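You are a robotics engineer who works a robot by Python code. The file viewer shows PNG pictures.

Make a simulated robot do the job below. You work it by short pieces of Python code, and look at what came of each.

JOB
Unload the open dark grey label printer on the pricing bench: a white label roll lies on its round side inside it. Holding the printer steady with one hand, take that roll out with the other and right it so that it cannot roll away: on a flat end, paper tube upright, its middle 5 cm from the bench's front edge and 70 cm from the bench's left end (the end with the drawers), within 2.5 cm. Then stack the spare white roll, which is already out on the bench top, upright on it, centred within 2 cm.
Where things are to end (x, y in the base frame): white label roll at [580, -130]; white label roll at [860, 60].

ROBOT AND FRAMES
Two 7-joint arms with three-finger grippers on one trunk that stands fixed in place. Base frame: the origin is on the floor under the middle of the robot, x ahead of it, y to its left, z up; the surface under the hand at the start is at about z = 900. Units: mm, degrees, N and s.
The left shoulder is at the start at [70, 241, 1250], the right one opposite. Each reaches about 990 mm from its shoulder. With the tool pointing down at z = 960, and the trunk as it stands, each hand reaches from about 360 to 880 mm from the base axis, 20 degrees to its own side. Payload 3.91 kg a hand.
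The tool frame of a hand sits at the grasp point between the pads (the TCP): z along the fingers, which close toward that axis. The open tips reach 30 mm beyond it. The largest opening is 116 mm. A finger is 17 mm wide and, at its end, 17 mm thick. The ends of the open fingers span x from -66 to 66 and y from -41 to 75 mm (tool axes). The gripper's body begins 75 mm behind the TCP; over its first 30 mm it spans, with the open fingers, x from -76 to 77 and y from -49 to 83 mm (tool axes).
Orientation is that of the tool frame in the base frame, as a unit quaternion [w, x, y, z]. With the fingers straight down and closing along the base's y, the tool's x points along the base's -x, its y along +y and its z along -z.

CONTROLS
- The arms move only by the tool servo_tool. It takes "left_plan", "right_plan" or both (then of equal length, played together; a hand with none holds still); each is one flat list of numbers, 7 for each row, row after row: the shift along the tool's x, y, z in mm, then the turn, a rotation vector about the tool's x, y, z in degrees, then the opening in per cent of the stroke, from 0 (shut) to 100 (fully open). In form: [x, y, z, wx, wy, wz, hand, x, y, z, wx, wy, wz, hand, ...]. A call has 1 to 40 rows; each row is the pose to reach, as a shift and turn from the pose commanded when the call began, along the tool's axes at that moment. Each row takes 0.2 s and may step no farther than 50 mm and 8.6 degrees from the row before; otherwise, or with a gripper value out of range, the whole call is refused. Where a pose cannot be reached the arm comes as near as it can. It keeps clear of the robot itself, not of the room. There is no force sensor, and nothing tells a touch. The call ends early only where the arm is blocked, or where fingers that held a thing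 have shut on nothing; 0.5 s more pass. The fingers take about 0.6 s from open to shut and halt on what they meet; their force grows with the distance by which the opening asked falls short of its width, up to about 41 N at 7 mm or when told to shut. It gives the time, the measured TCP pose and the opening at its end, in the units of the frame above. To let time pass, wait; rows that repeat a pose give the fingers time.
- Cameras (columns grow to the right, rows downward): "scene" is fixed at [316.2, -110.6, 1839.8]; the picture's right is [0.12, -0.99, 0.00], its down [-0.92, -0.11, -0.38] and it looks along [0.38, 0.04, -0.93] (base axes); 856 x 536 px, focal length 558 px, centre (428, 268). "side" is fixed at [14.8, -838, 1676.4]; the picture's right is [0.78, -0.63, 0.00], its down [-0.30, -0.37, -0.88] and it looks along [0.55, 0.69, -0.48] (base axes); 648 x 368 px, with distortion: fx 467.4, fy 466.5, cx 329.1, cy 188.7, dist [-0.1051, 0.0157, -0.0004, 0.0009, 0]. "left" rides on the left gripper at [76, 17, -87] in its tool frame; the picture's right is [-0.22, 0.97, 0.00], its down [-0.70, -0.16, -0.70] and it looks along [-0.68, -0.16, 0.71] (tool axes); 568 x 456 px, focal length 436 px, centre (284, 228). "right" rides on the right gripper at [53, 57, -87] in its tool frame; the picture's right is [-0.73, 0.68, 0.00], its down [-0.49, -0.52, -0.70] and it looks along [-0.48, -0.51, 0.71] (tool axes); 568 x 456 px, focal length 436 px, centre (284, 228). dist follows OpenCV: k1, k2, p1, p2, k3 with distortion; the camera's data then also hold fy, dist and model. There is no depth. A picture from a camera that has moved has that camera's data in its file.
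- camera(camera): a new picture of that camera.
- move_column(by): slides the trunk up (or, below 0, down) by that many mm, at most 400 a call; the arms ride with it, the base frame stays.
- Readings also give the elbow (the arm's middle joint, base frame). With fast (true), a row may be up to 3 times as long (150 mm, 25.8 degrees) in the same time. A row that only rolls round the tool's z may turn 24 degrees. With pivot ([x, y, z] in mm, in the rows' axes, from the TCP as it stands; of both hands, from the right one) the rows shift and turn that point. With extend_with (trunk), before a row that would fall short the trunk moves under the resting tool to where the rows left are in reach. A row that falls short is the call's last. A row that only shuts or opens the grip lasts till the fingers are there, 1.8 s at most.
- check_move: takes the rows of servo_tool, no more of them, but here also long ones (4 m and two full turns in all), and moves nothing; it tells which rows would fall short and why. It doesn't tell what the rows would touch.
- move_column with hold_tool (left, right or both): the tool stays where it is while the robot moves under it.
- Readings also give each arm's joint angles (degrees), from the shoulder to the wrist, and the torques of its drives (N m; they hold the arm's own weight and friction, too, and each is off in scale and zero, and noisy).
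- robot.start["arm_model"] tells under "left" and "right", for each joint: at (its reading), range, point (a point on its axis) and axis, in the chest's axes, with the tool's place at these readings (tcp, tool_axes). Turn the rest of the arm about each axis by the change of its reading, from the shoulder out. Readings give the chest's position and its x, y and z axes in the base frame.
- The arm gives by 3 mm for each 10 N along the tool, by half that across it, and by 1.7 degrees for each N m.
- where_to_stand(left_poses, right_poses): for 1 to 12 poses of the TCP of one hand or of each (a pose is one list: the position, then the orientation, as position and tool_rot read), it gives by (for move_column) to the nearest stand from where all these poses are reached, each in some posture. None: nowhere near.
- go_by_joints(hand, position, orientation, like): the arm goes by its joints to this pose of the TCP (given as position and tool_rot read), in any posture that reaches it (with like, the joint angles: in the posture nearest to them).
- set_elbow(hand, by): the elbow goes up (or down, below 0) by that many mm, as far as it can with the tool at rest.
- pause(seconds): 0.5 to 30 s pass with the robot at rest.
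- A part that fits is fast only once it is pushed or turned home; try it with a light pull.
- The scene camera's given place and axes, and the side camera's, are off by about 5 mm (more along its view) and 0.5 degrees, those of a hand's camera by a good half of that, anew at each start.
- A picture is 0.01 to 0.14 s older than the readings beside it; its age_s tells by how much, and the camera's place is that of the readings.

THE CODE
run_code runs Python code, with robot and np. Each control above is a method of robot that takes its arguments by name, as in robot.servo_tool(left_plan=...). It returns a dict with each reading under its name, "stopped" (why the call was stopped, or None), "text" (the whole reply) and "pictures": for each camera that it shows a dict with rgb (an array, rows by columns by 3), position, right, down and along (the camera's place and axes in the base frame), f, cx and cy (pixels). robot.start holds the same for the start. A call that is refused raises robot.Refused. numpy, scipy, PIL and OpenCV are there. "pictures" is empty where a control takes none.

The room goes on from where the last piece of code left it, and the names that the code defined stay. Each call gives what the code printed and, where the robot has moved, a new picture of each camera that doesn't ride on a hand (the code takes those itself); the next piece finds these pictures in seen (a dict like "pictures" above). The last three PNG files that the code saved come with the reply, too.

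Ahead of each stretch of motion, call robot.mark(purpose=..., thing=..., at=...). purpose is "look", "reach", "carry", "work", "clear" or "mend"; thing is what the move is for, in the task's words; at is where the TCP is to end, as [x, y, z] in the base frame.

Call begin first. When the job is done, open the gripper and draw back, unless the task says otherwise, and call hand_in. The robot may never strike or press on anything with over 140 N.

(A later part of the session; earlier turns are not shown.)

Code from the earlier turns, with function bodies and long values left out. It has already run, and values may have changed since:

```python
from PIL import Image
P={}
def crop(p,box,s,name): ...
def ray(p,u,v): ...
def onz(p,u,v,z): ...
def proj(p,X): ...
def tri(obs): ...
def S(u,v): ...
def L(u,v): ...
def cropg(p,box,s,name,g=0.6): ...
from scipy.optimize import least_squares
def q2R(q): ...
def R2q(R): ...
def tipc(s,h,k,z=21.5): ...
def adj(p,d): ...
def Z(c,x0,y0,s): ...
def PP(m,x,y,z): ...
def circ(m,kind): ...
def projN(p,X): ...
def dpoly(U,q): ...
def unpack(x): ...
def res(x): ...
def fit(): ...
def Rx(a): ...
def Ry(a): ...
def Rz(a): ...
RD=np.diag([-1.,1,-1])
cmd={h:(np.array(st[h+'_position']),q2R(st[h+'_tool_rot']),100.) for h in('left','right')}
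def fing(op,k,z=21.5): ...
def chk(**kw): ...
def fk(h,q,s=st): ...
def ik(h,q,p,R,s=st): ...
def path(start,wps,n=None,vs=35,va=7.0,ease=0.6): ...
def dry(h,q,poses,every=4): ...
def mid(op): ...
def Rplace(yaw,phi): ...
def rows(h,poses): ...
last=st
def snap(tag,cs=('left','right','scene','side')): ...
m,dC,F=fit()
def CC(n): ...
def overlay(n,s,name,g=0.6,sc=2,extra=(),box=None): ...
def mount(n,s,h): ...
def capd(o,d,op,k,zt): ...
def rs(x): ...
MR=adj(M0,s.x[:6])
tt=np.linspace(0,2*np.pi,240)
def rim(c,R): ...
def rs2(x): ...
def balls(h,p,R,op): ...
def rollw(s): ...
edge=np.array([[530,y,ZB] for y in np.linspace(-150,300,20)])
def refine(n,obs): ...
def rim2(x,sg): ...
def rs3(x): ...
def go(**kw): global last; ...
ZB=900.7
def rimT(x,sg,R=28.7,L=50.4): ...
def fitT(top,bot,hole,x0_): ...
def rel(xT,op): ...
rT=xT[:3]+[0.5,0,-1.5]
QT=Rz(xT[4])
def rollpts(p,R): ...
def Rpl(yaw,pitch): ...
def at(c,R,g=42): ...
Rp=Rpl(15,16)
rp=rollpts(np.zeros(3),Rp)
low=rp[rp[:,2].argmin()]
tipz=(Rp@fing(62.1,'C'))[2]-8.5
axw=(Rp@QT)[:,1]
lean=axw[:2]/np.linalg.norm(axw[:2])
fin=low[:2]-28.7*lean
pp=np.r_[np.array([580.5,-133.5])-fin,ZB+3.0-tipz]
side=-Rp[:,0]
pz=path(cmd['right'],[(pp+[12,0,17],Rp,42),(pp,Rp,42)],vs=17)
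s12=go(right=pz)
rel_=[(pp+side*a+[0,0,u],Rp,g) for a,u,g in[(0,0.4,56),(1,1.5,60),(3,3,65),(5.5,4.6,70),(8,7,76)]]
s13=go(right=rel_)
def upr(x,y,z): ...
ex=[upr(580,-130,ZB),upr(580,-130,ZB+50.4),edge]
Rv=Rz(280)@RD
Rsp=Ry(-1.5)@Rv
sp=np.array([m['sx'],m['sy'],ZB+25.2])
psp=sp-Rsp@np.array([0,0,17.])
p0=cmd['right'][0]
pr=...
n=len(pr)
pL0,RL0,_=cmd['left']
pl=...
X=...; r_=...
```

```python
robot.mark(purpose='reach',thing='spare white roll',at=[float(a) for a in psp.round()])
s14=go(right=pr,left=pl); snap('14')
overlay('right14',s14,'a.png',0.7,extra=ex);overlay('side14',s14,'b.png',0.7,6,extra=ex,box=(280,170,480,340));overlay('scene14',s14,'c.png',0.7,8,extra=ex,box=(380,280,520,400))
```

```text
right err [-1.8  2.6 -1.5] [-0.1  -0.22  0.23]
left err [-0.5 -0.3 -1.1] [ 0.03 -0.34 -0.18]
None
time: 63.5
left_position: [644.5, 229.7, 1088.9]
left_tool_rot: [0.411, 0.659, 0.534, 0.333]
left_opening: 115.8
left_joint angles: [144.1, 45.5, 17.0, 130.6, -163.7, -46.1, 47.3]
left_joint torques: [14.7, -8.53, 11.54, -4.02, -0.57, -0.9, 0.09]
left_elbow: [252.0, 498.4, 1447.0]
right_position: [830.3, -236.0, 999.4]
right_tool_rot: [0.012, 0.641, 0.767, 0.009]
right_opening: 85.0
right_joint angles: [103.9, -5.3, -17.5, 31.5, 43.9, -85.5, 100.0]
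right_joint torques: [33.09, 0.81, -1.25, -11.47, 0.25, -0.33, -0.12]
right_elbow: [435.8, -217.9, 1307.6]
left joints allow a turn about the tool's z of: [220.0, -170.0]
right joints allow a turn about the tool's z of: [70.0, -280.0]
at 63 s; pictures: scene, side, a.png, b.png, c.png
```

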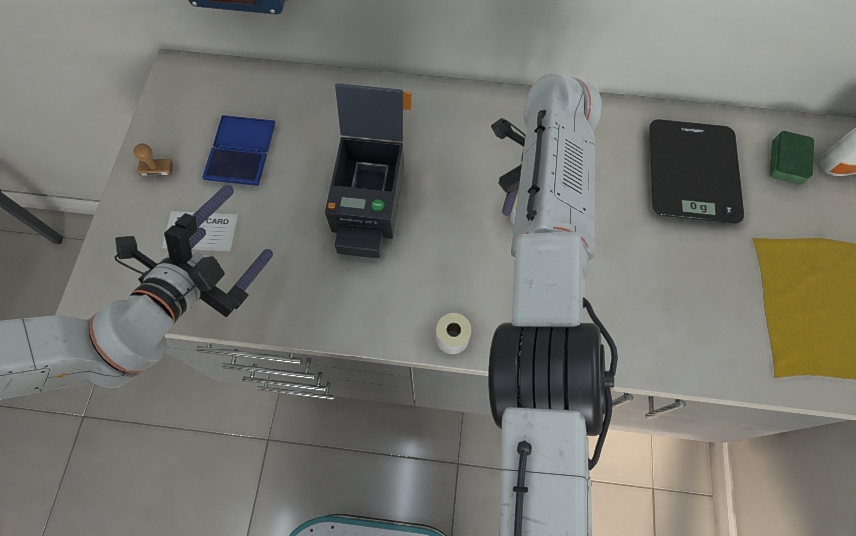

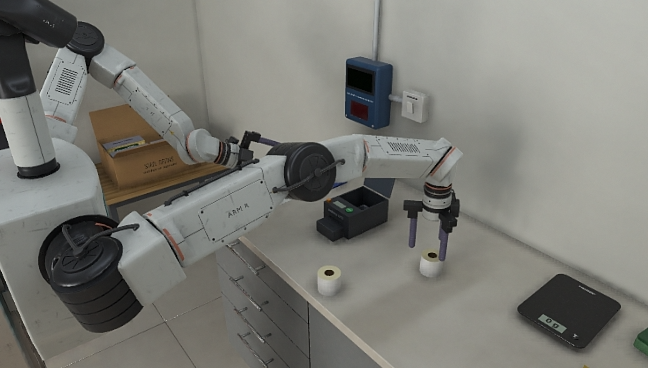

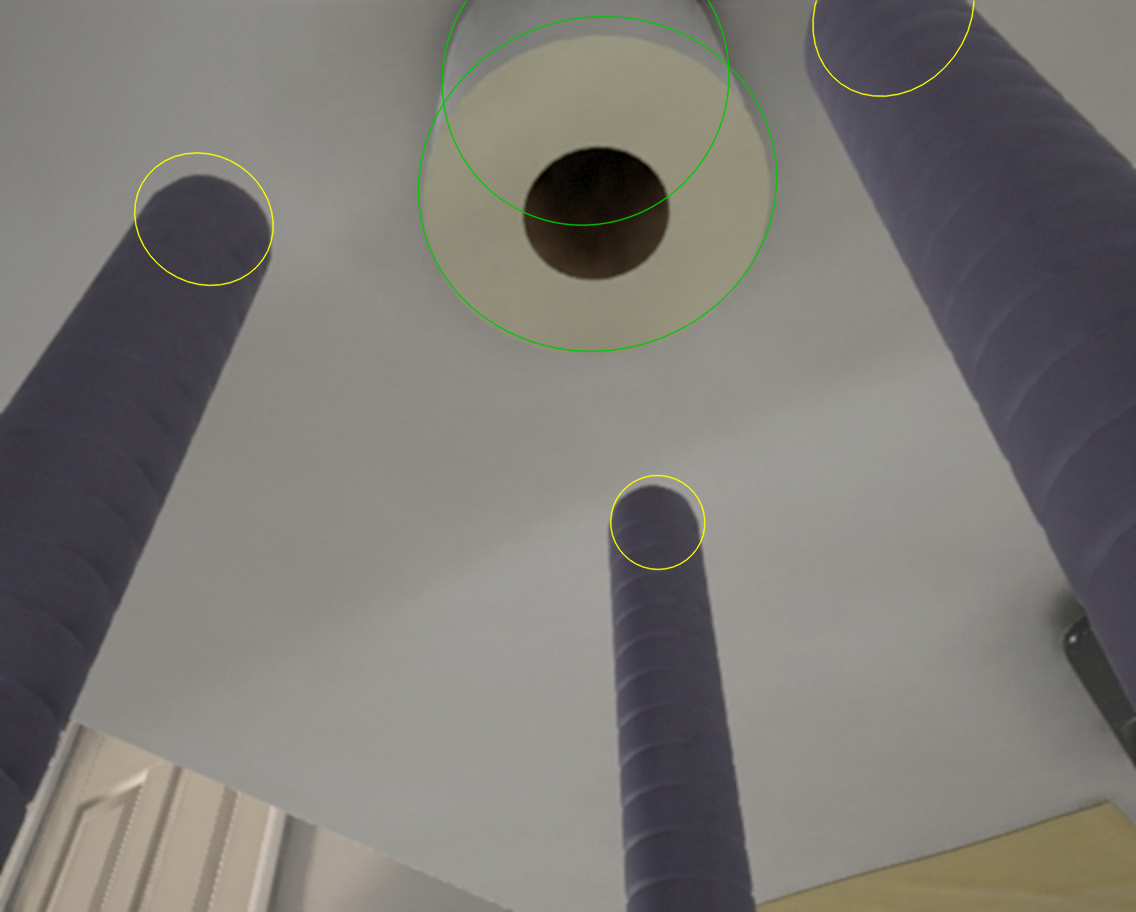

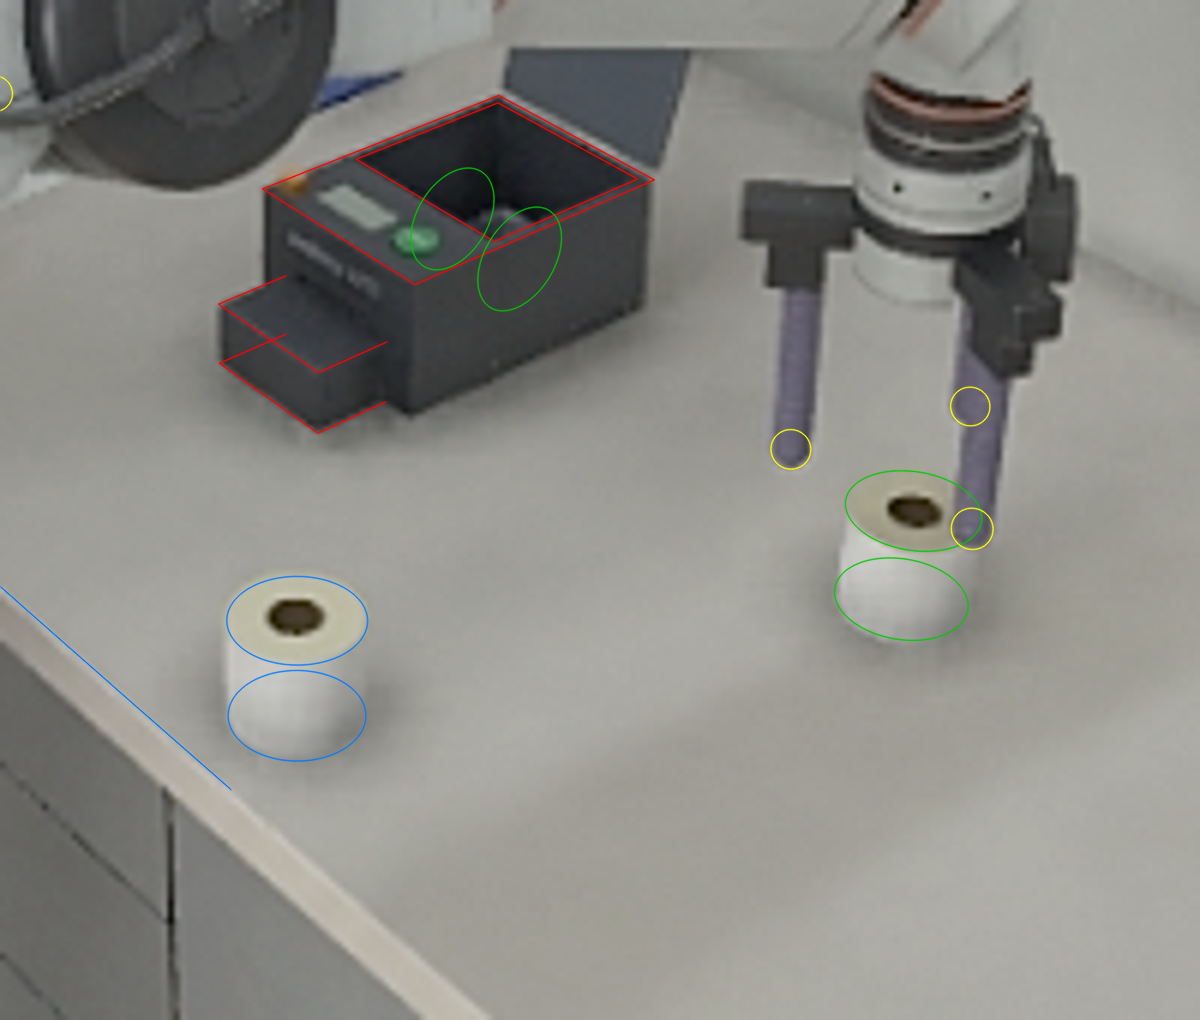

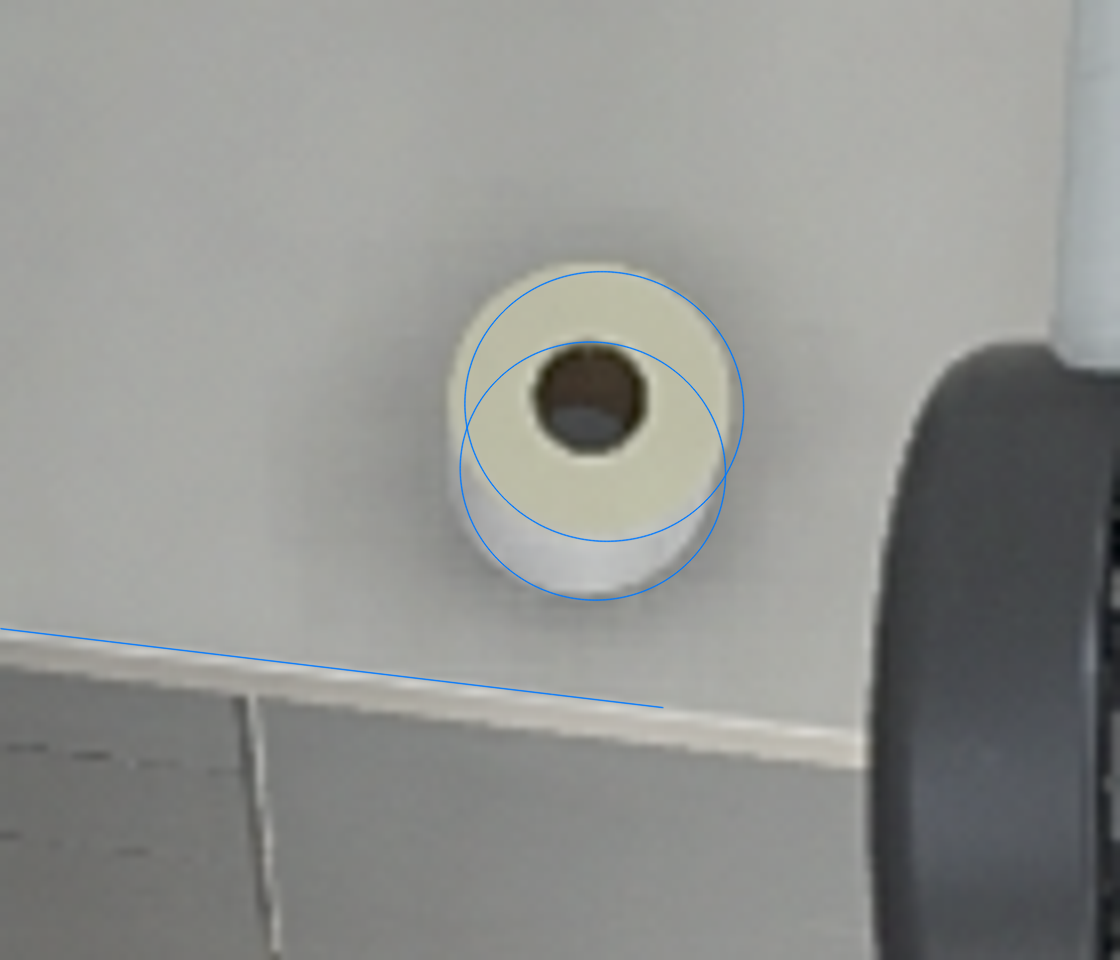

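```python
t1,e=tri([(CC('scene14'),380+590/8,280+397/8),(CC('side14'),280+296/6,170+617/6)]); print('first roll top',t1,e)
def fitTop(outer,hole,R,x0_):
    def f(x):
        r=[]
        for o,rad in((outer,28.8),(hole,12.0)):
            U=projN(MR,x+rad*np.c_[np.cos(tt),np.sin(tt),0*tt]@R); r+=[dpoly(U,np.array(a)/2)*(1 if rad>20 else .5) for a in o]
        return np.array(r)
    s=least_squares(f,x0_); print(s.x.round(1),s.fun.round(1)); return s.x
c=fitTop([(423,200),(600,36),(771,185),(592,351),(470,90),(722,75),(722,300),(470,308)],[(523,216),(598,147),(670,210),(595,280)],Rsp,[0,0,50])
top=cmd['right'][0]+Rsp@c; print('spare top in command frame',top)
psp2=psp+np.r_[np.clip(0.7*(top-(sp+[0,0,25.2]))[:2],-3,3),0.5]; print(psp2)
s15=go(right=path(cmd['right'],[(psp2,Rsp,68)],n=5)+[(psp2,Rsp,55),(psp2,Rsp,41)]); snap('15',('right',))
cropg(P['right15'],(0,0,568,456),2,'a.png',0.7)
```

```text
first roll top [ 581.8 -127.1  949.5] [0.1, 0.1]
[-3.2  2.4 51.4] [ 0.5 -1.2  0.2 -1.4 -0.3  1.3 -0.3  0.6  0.7 -0.3  0.2  0.7]
spare top in command frame [ 836.40389813 -241.31693711  949.52838969]
[ 835.26048046 -240.51307917  943.39417452]
right err [ 0.8  3.4 -0.6] [ 0.06 -0.04 -0.34]
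None
time: 67.3
right_position: [836.1, -237.1, 942.8]
right_tool_rot: [0.01, 0.645, 0.764, 0.009]
right_opening: 57.0
right_joint angles: [95.5, -3.7, -17.2, 23.1, 43.3, -85.1, 101.4]
right_joint torques: [33.97, 0.72, -0.82, -11.99, 0.2, -0.31, -0.09]
right_elbow: [441.8, -227.8, 1251.6]
right joints allow a turn about the tool's z of: [70.0, -280.0]
at 67 s; pictures: scene, side, a.png
```

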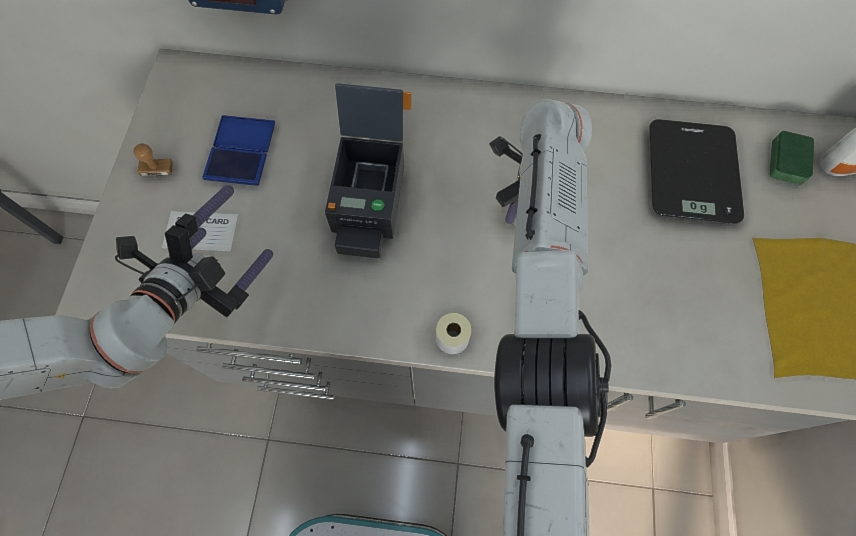

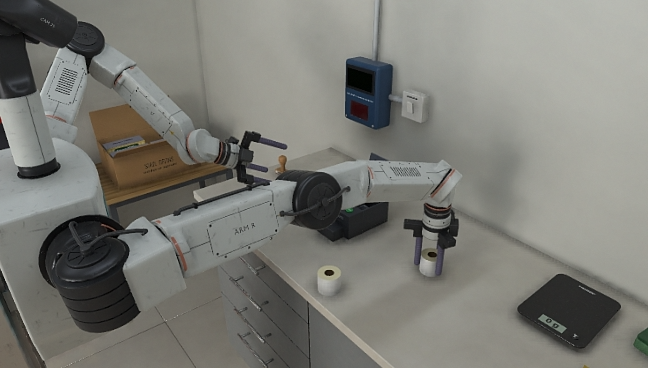

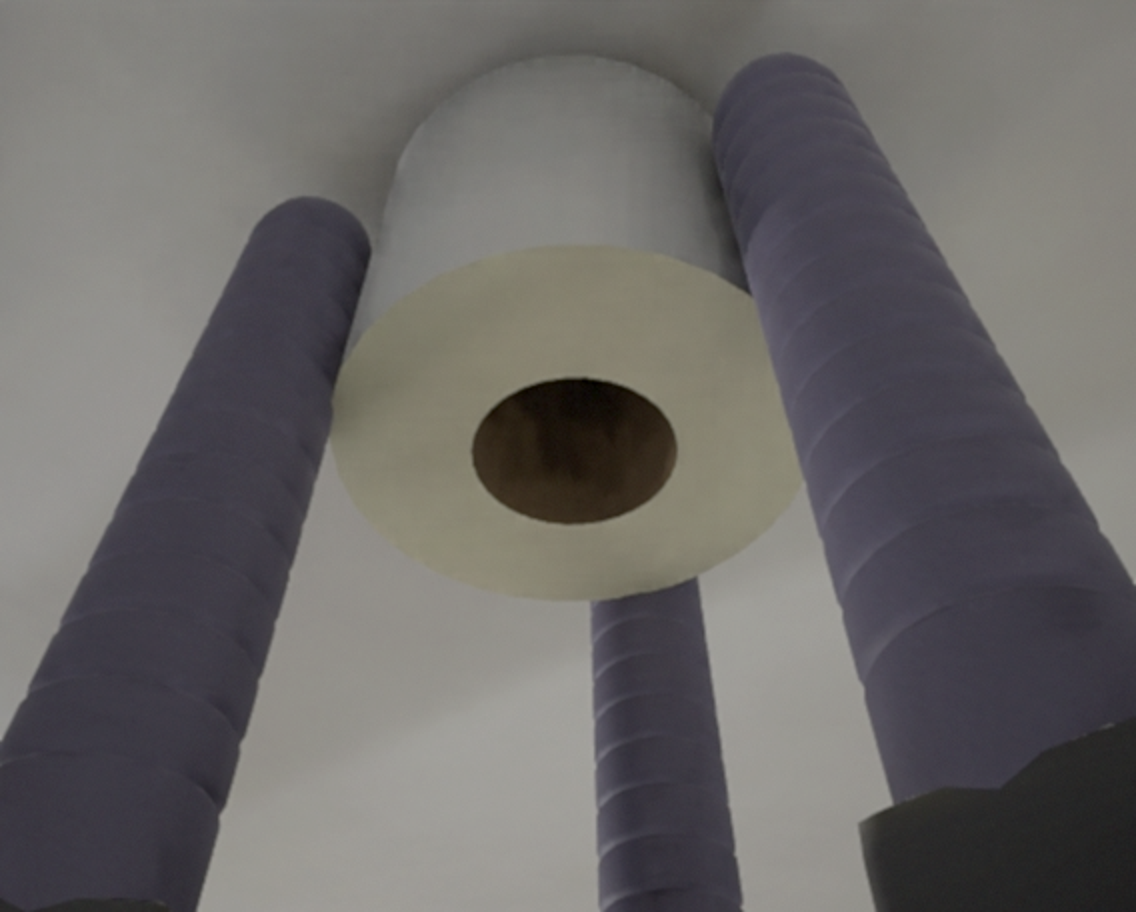

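```python
pst=np.array([t1[0],t1[1]-1.8,992.5])
pc=path(cmd['right'],[(psp2+[-6,2,36],Rv,41),([680,-170,1022],Rv,41),(pst+[8,-3,28],Rv,41),(pst+[0,0,12],Rv,41)],vs=26)
for p,R,g in pc: print(p.round())
r=chk(right=pc+[(pst,Rv,41)])
if 'every row' in r['text']:
    robot.mark(purpose='carry',thing='spare white roll',at=[float(a) for a in pst.round()])
    s16=go(right=pc); snap('16')
    ex=[upr(t1[0],t1[1],t1[2]-50),upr(t1[0],t1[1],t1[2]),upr(t1[0],t1[1],t1[2]+62)]
    overlay('right16',s16,'a.png',0.7,extra=ex);overlay('side16',s16,'b.png',0.7,10,extra=ex,box=(280,210,380,310));overlay('left16',s16,'c.png',0.7,2,extra=ex)
```

```text
[ 834. -240.  955.]
[ 831. -239.  976.]
[ 821. -235.  988.]
[ 804. -227.  999.]
[ 781. -217. 1007.]
[ 754. -204. 1014.]
[ 726. -191. 1019.]
[ 698. -178. 1021.]
[ 674. -167. 1022.]
[ 647. -156. 1022.]
[ 621. -145. 1022.]
[ 598. -135. 1021.]
[ 586. -130. 1016.]
[ 582. -129. 1004.]
every row is in reach
right err [-0.8  2.3 -1.6] [-0.19  0.31  0.14]
None
time: 71.3
right_position: [581.0, -126.6, 1002.9]
right_tool_rot: [-0.001, 0.642, 0.767, -0.003]
right_opening: 57.0
right_joint angles: [142.9, -11.7, 7.0, 103.9, 19.5, -44.1, 97.7]
right_joint torques: [22.91, 5.34, -0.4, -8.4, 0.28, -0.34, -0.12]
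right_elbow: [312.9, -162.6, 1513.7]
right joints allow a turn about the tool's z of: [20.0, -340.0]
at 71 s; pictures: scene, side, a.png, b.png, c.png
```

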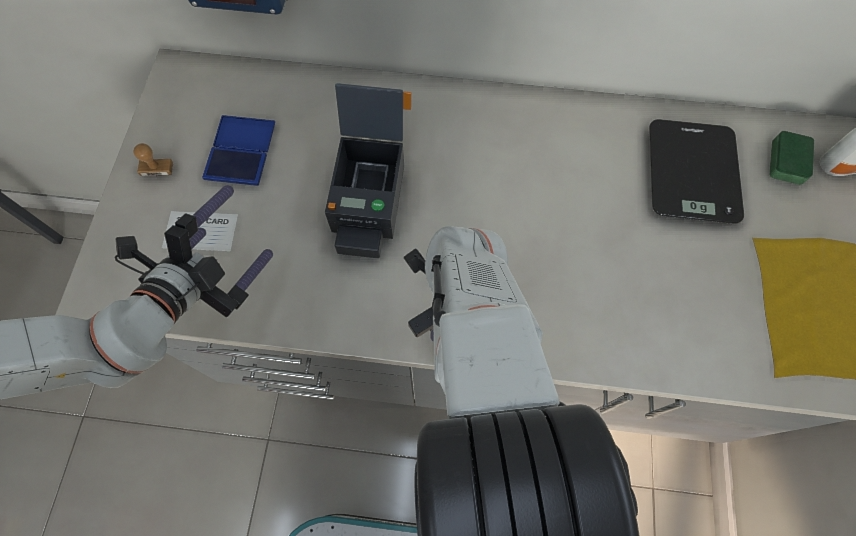

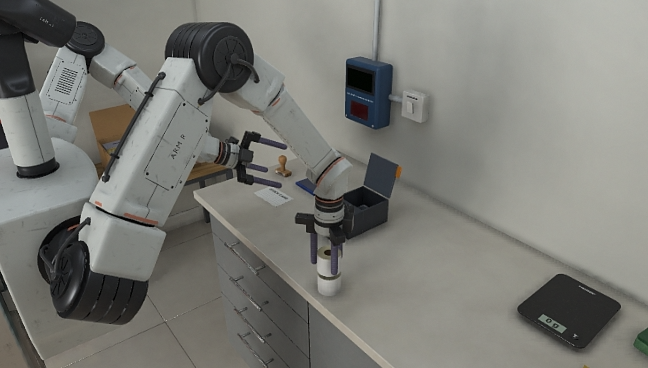

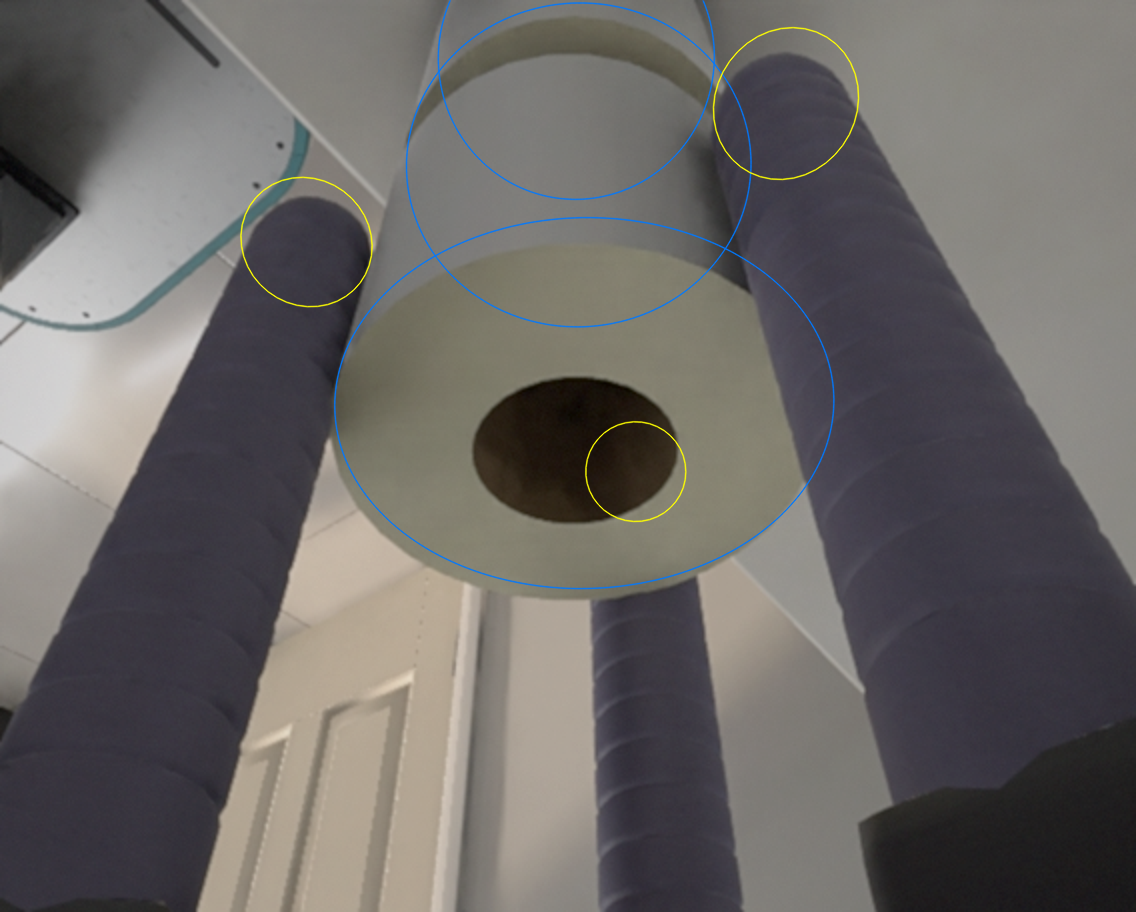

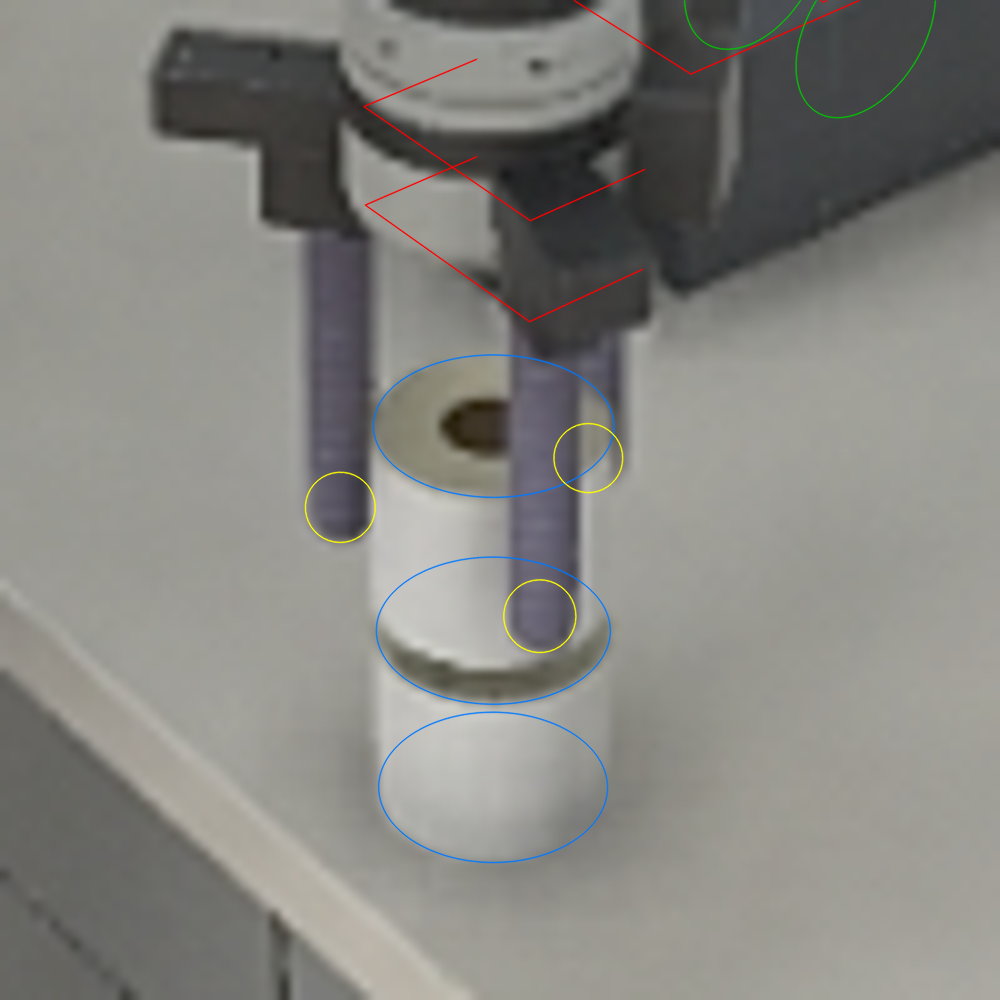

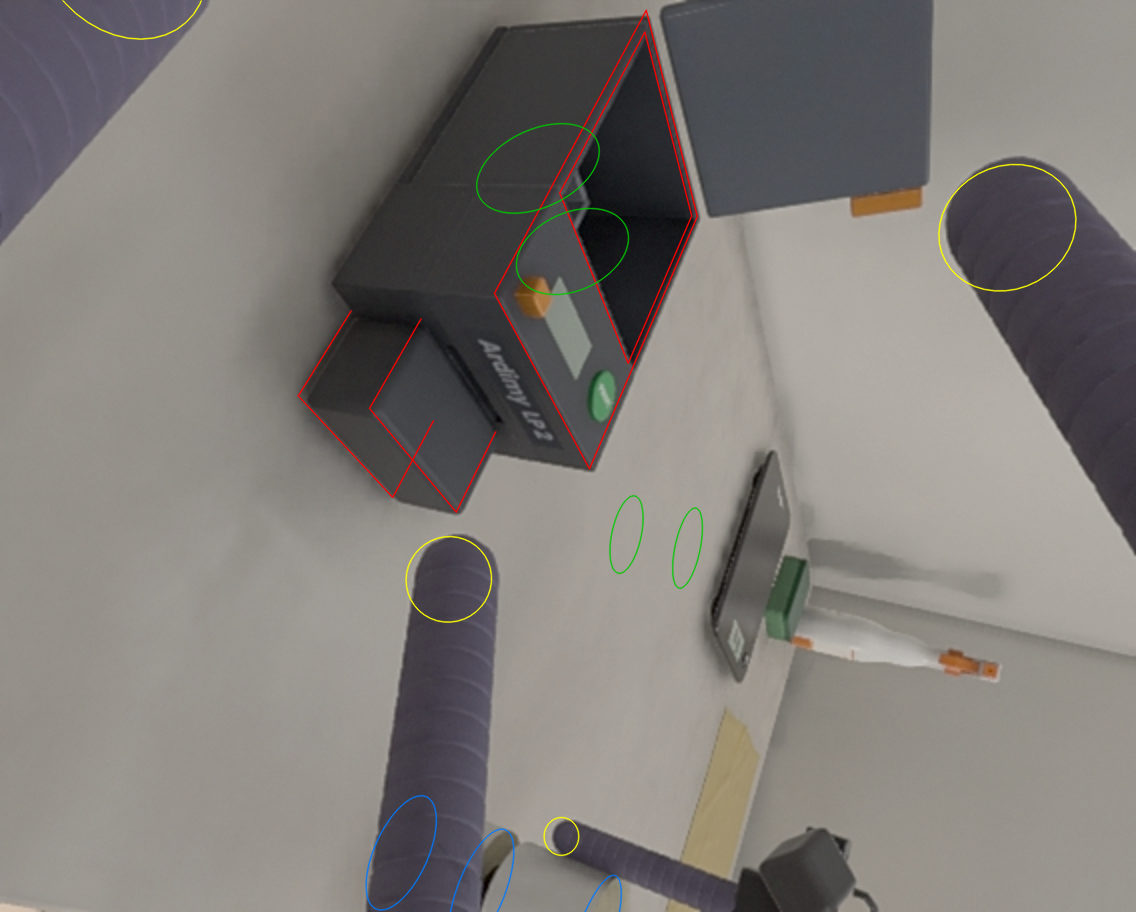

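```python
pd=pst+[0.3,-0.3,0.5]
s17=go(right=[(pd+[0,0,4],Rv,41),(pd,Rv,41)]); snap('17',('right','side'))
end=np.array([610,-290,1130.])
robot.mark(purpose='clear',thing='spare white roll',at=[float(a) for a in end])
pz=[(pd,Rv,56),(pd,Rv,76)]+path((pd,Rv,76),[(pd+[0,0,35],Rv,90),(pd+[0,-2,75],Rv,100),(end,Rv,100)])
r=chk(right=pz)
if 'every row' in r['text']:
    s18=go(right=pz); snap('18')
    ex=[upr(580,-130,t1[2]-50),upr(t1[0],t1[1],t1[2]+50),edge]
    cropg(P['right17'],(0,0,568,456),2,'a.png',0.7);cropg(P['side18'],(280,210,380,310),10,'b.png',0.9);overlay('scene18',s18,'c.png',0.7,8,extra=ex,box=(380,280,520,400))
```

```text
right err [-0.1  0.5 -1.2] [-0.18  0.15  0.14]
None
time: 72.1
right_position: [582.0, -128.7, 991.8]
right_tool_rot: [0.0, 0.642, 0.767, -0.002]
right_opening: 56.8
right_joint angles: [141.5, -11.9, 6.8, 103.6, 19.3, -42.7, 97.2]
right_joint torques: [22.2, 5.98, -0.21, -8.76, 0.22, -0.36, -0.08]
right_elbow: [316.8, -160.9, 1512.4]
right joints allow a turn about the tool's z of: [20.0, -340.0]
every row is in reach
right err [-1.9  1.9  0.8] [ 0.09 -0.07  0.07]
None
time: 75.3
right_position: [608.1, -288.1, 1130.8]
right_tool_rot: [0.0, 0.642, 0.766, 0.001]
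right_opening: 115.9
right_joint angles: [152.3, 2.8, -4.4, 98.3, 16.7, -63.0, 92.0]
right_joint torques: [21.42, -1.27, 1.09, -9.8, 0.16, -0.21, -0.07]
right_elbow: [268.3, -265.5, 1561.7]
right joints allow a turn about the tool's z of: [90.0, -330.0]
at 75 s; pictures: scene, side, a.png, b.png, c.png
```

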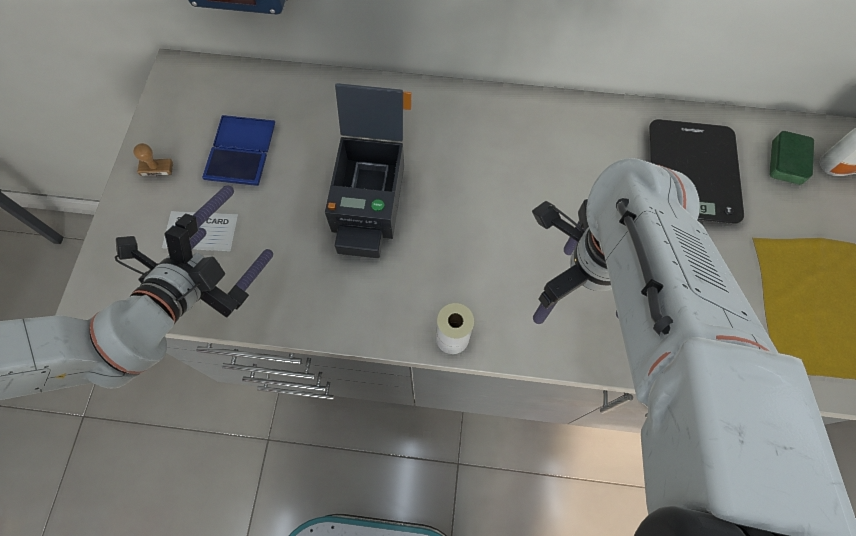

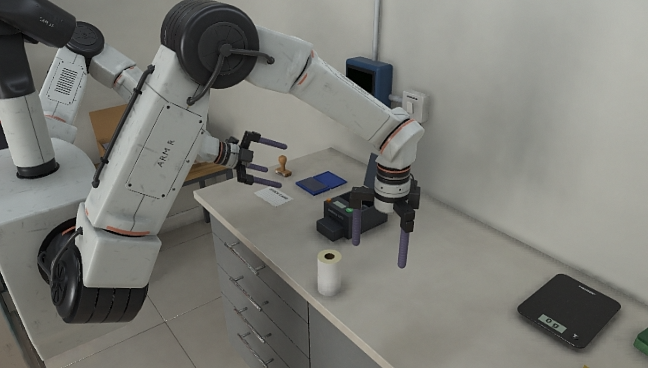

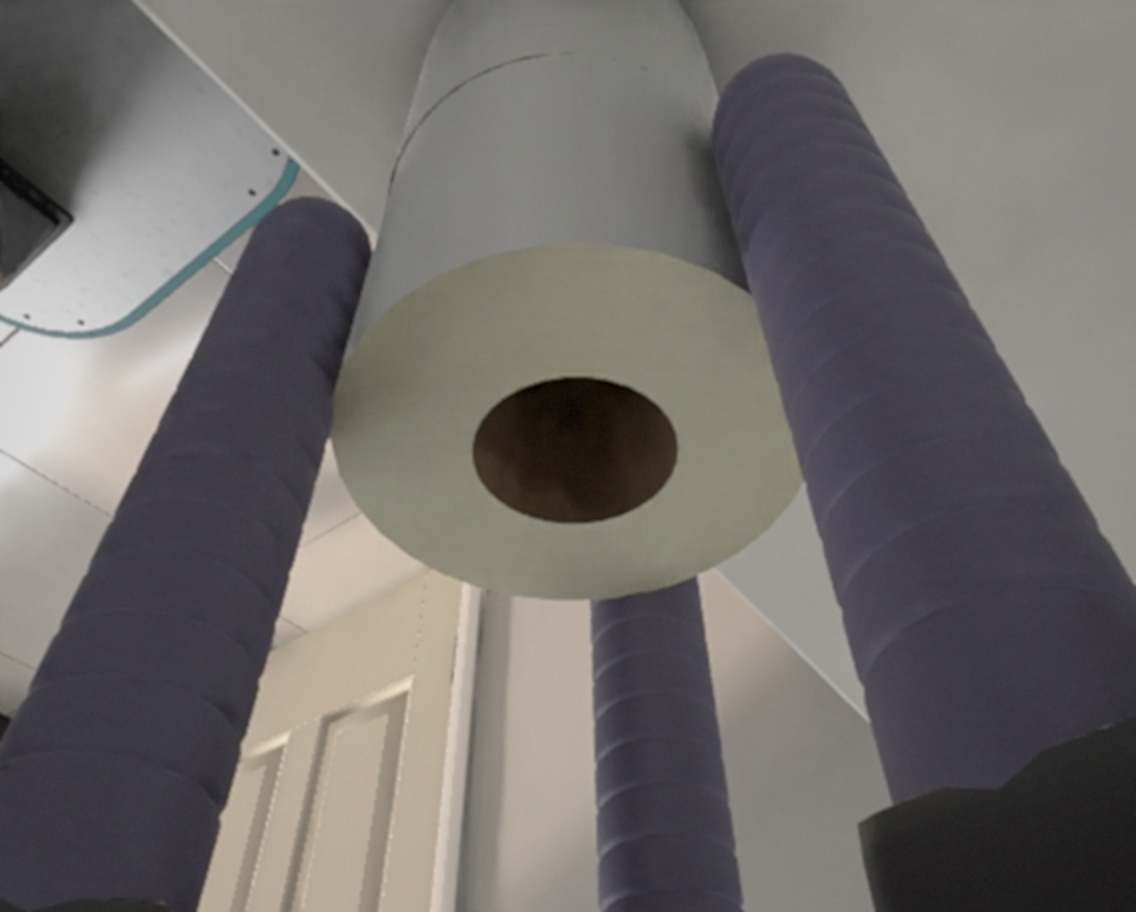

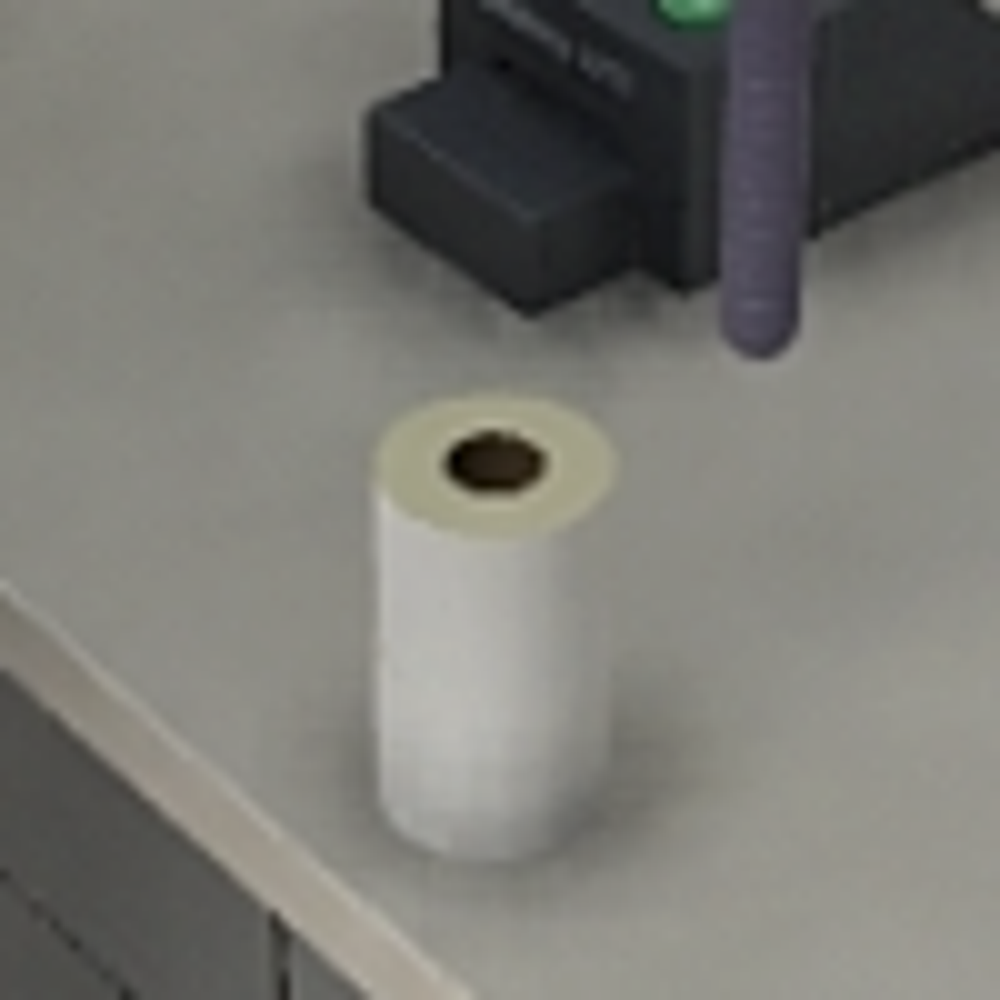

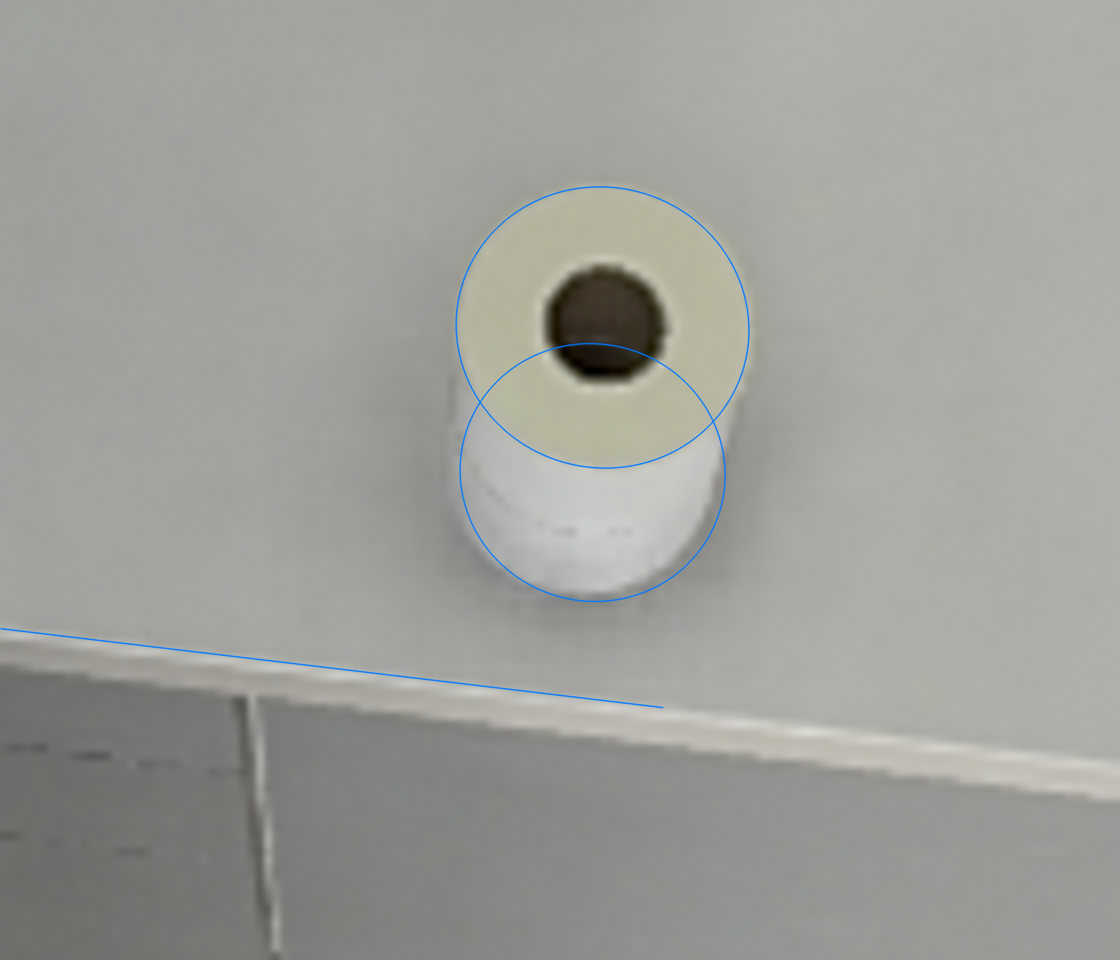

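```python
snap('19',('scene','side'))
t2,e=tri([(CC('scene19'),380+605/8,280+325/8),(CC('side19'),280+496/10,210+463/10)])
corner=onz(CC('scene19'),54,320,900); front=onz(CC('scene19'),380+600/8,280+705/8,900)
print('spare top',t2,'offset',np.linalg.norm((t2-t1)[:2]).round(1),'from front',(t1[0]-front[0]).round(),'from left end',(corner[1]-t1[1]).round())
print('stack change',np.abs(P['side19']['rgb'].astype(int)-P['side18']['rgb'])[245:300,312:345].mean())
Image.fromarray(np.hstack([P['scene']['rgb'][70:270,300:440],P['scene19']['rgb'][70:270,300:440]]).astype(np.uint8)).resize((1120,800),Image.BICUBIC).save('a.png')
```

```text
spare top [ 581.9 -127.8 1000.2] offset 0.7 from front 53.0 from left end 696.0
stack change 0.8389348025711663
at 75 s; pictures: a.png
```

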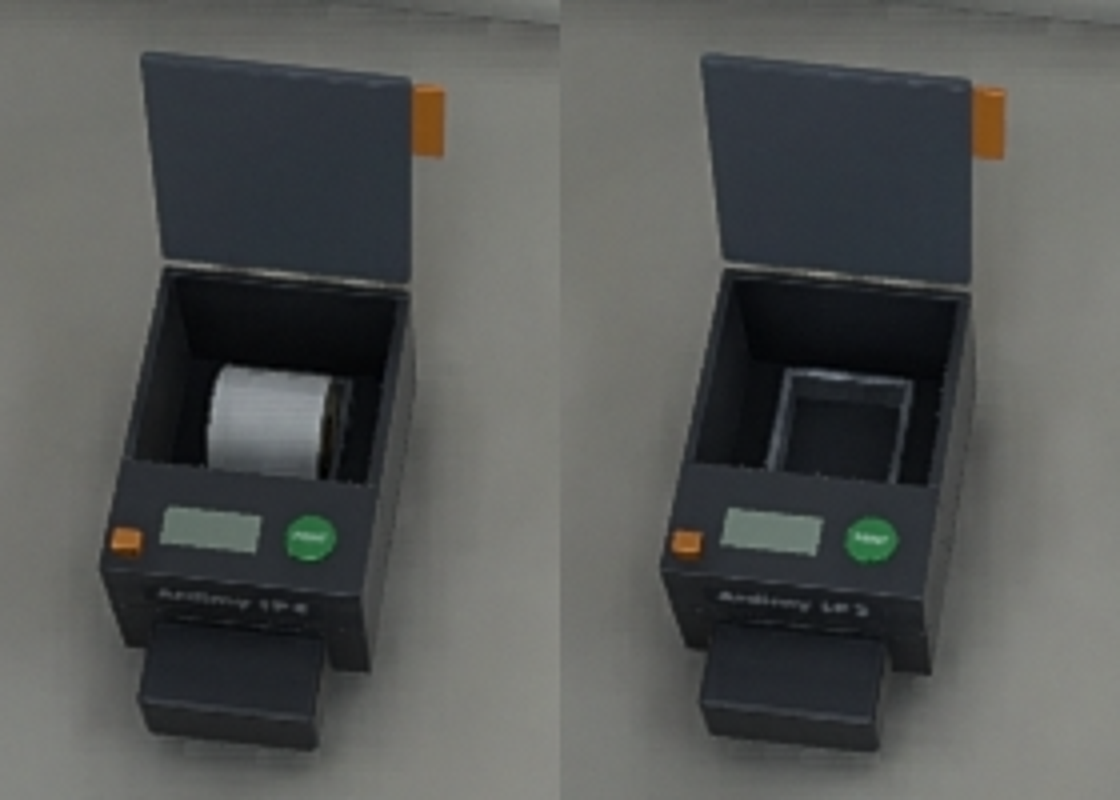

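Request:
hand_in()

```text
Handed in.
```

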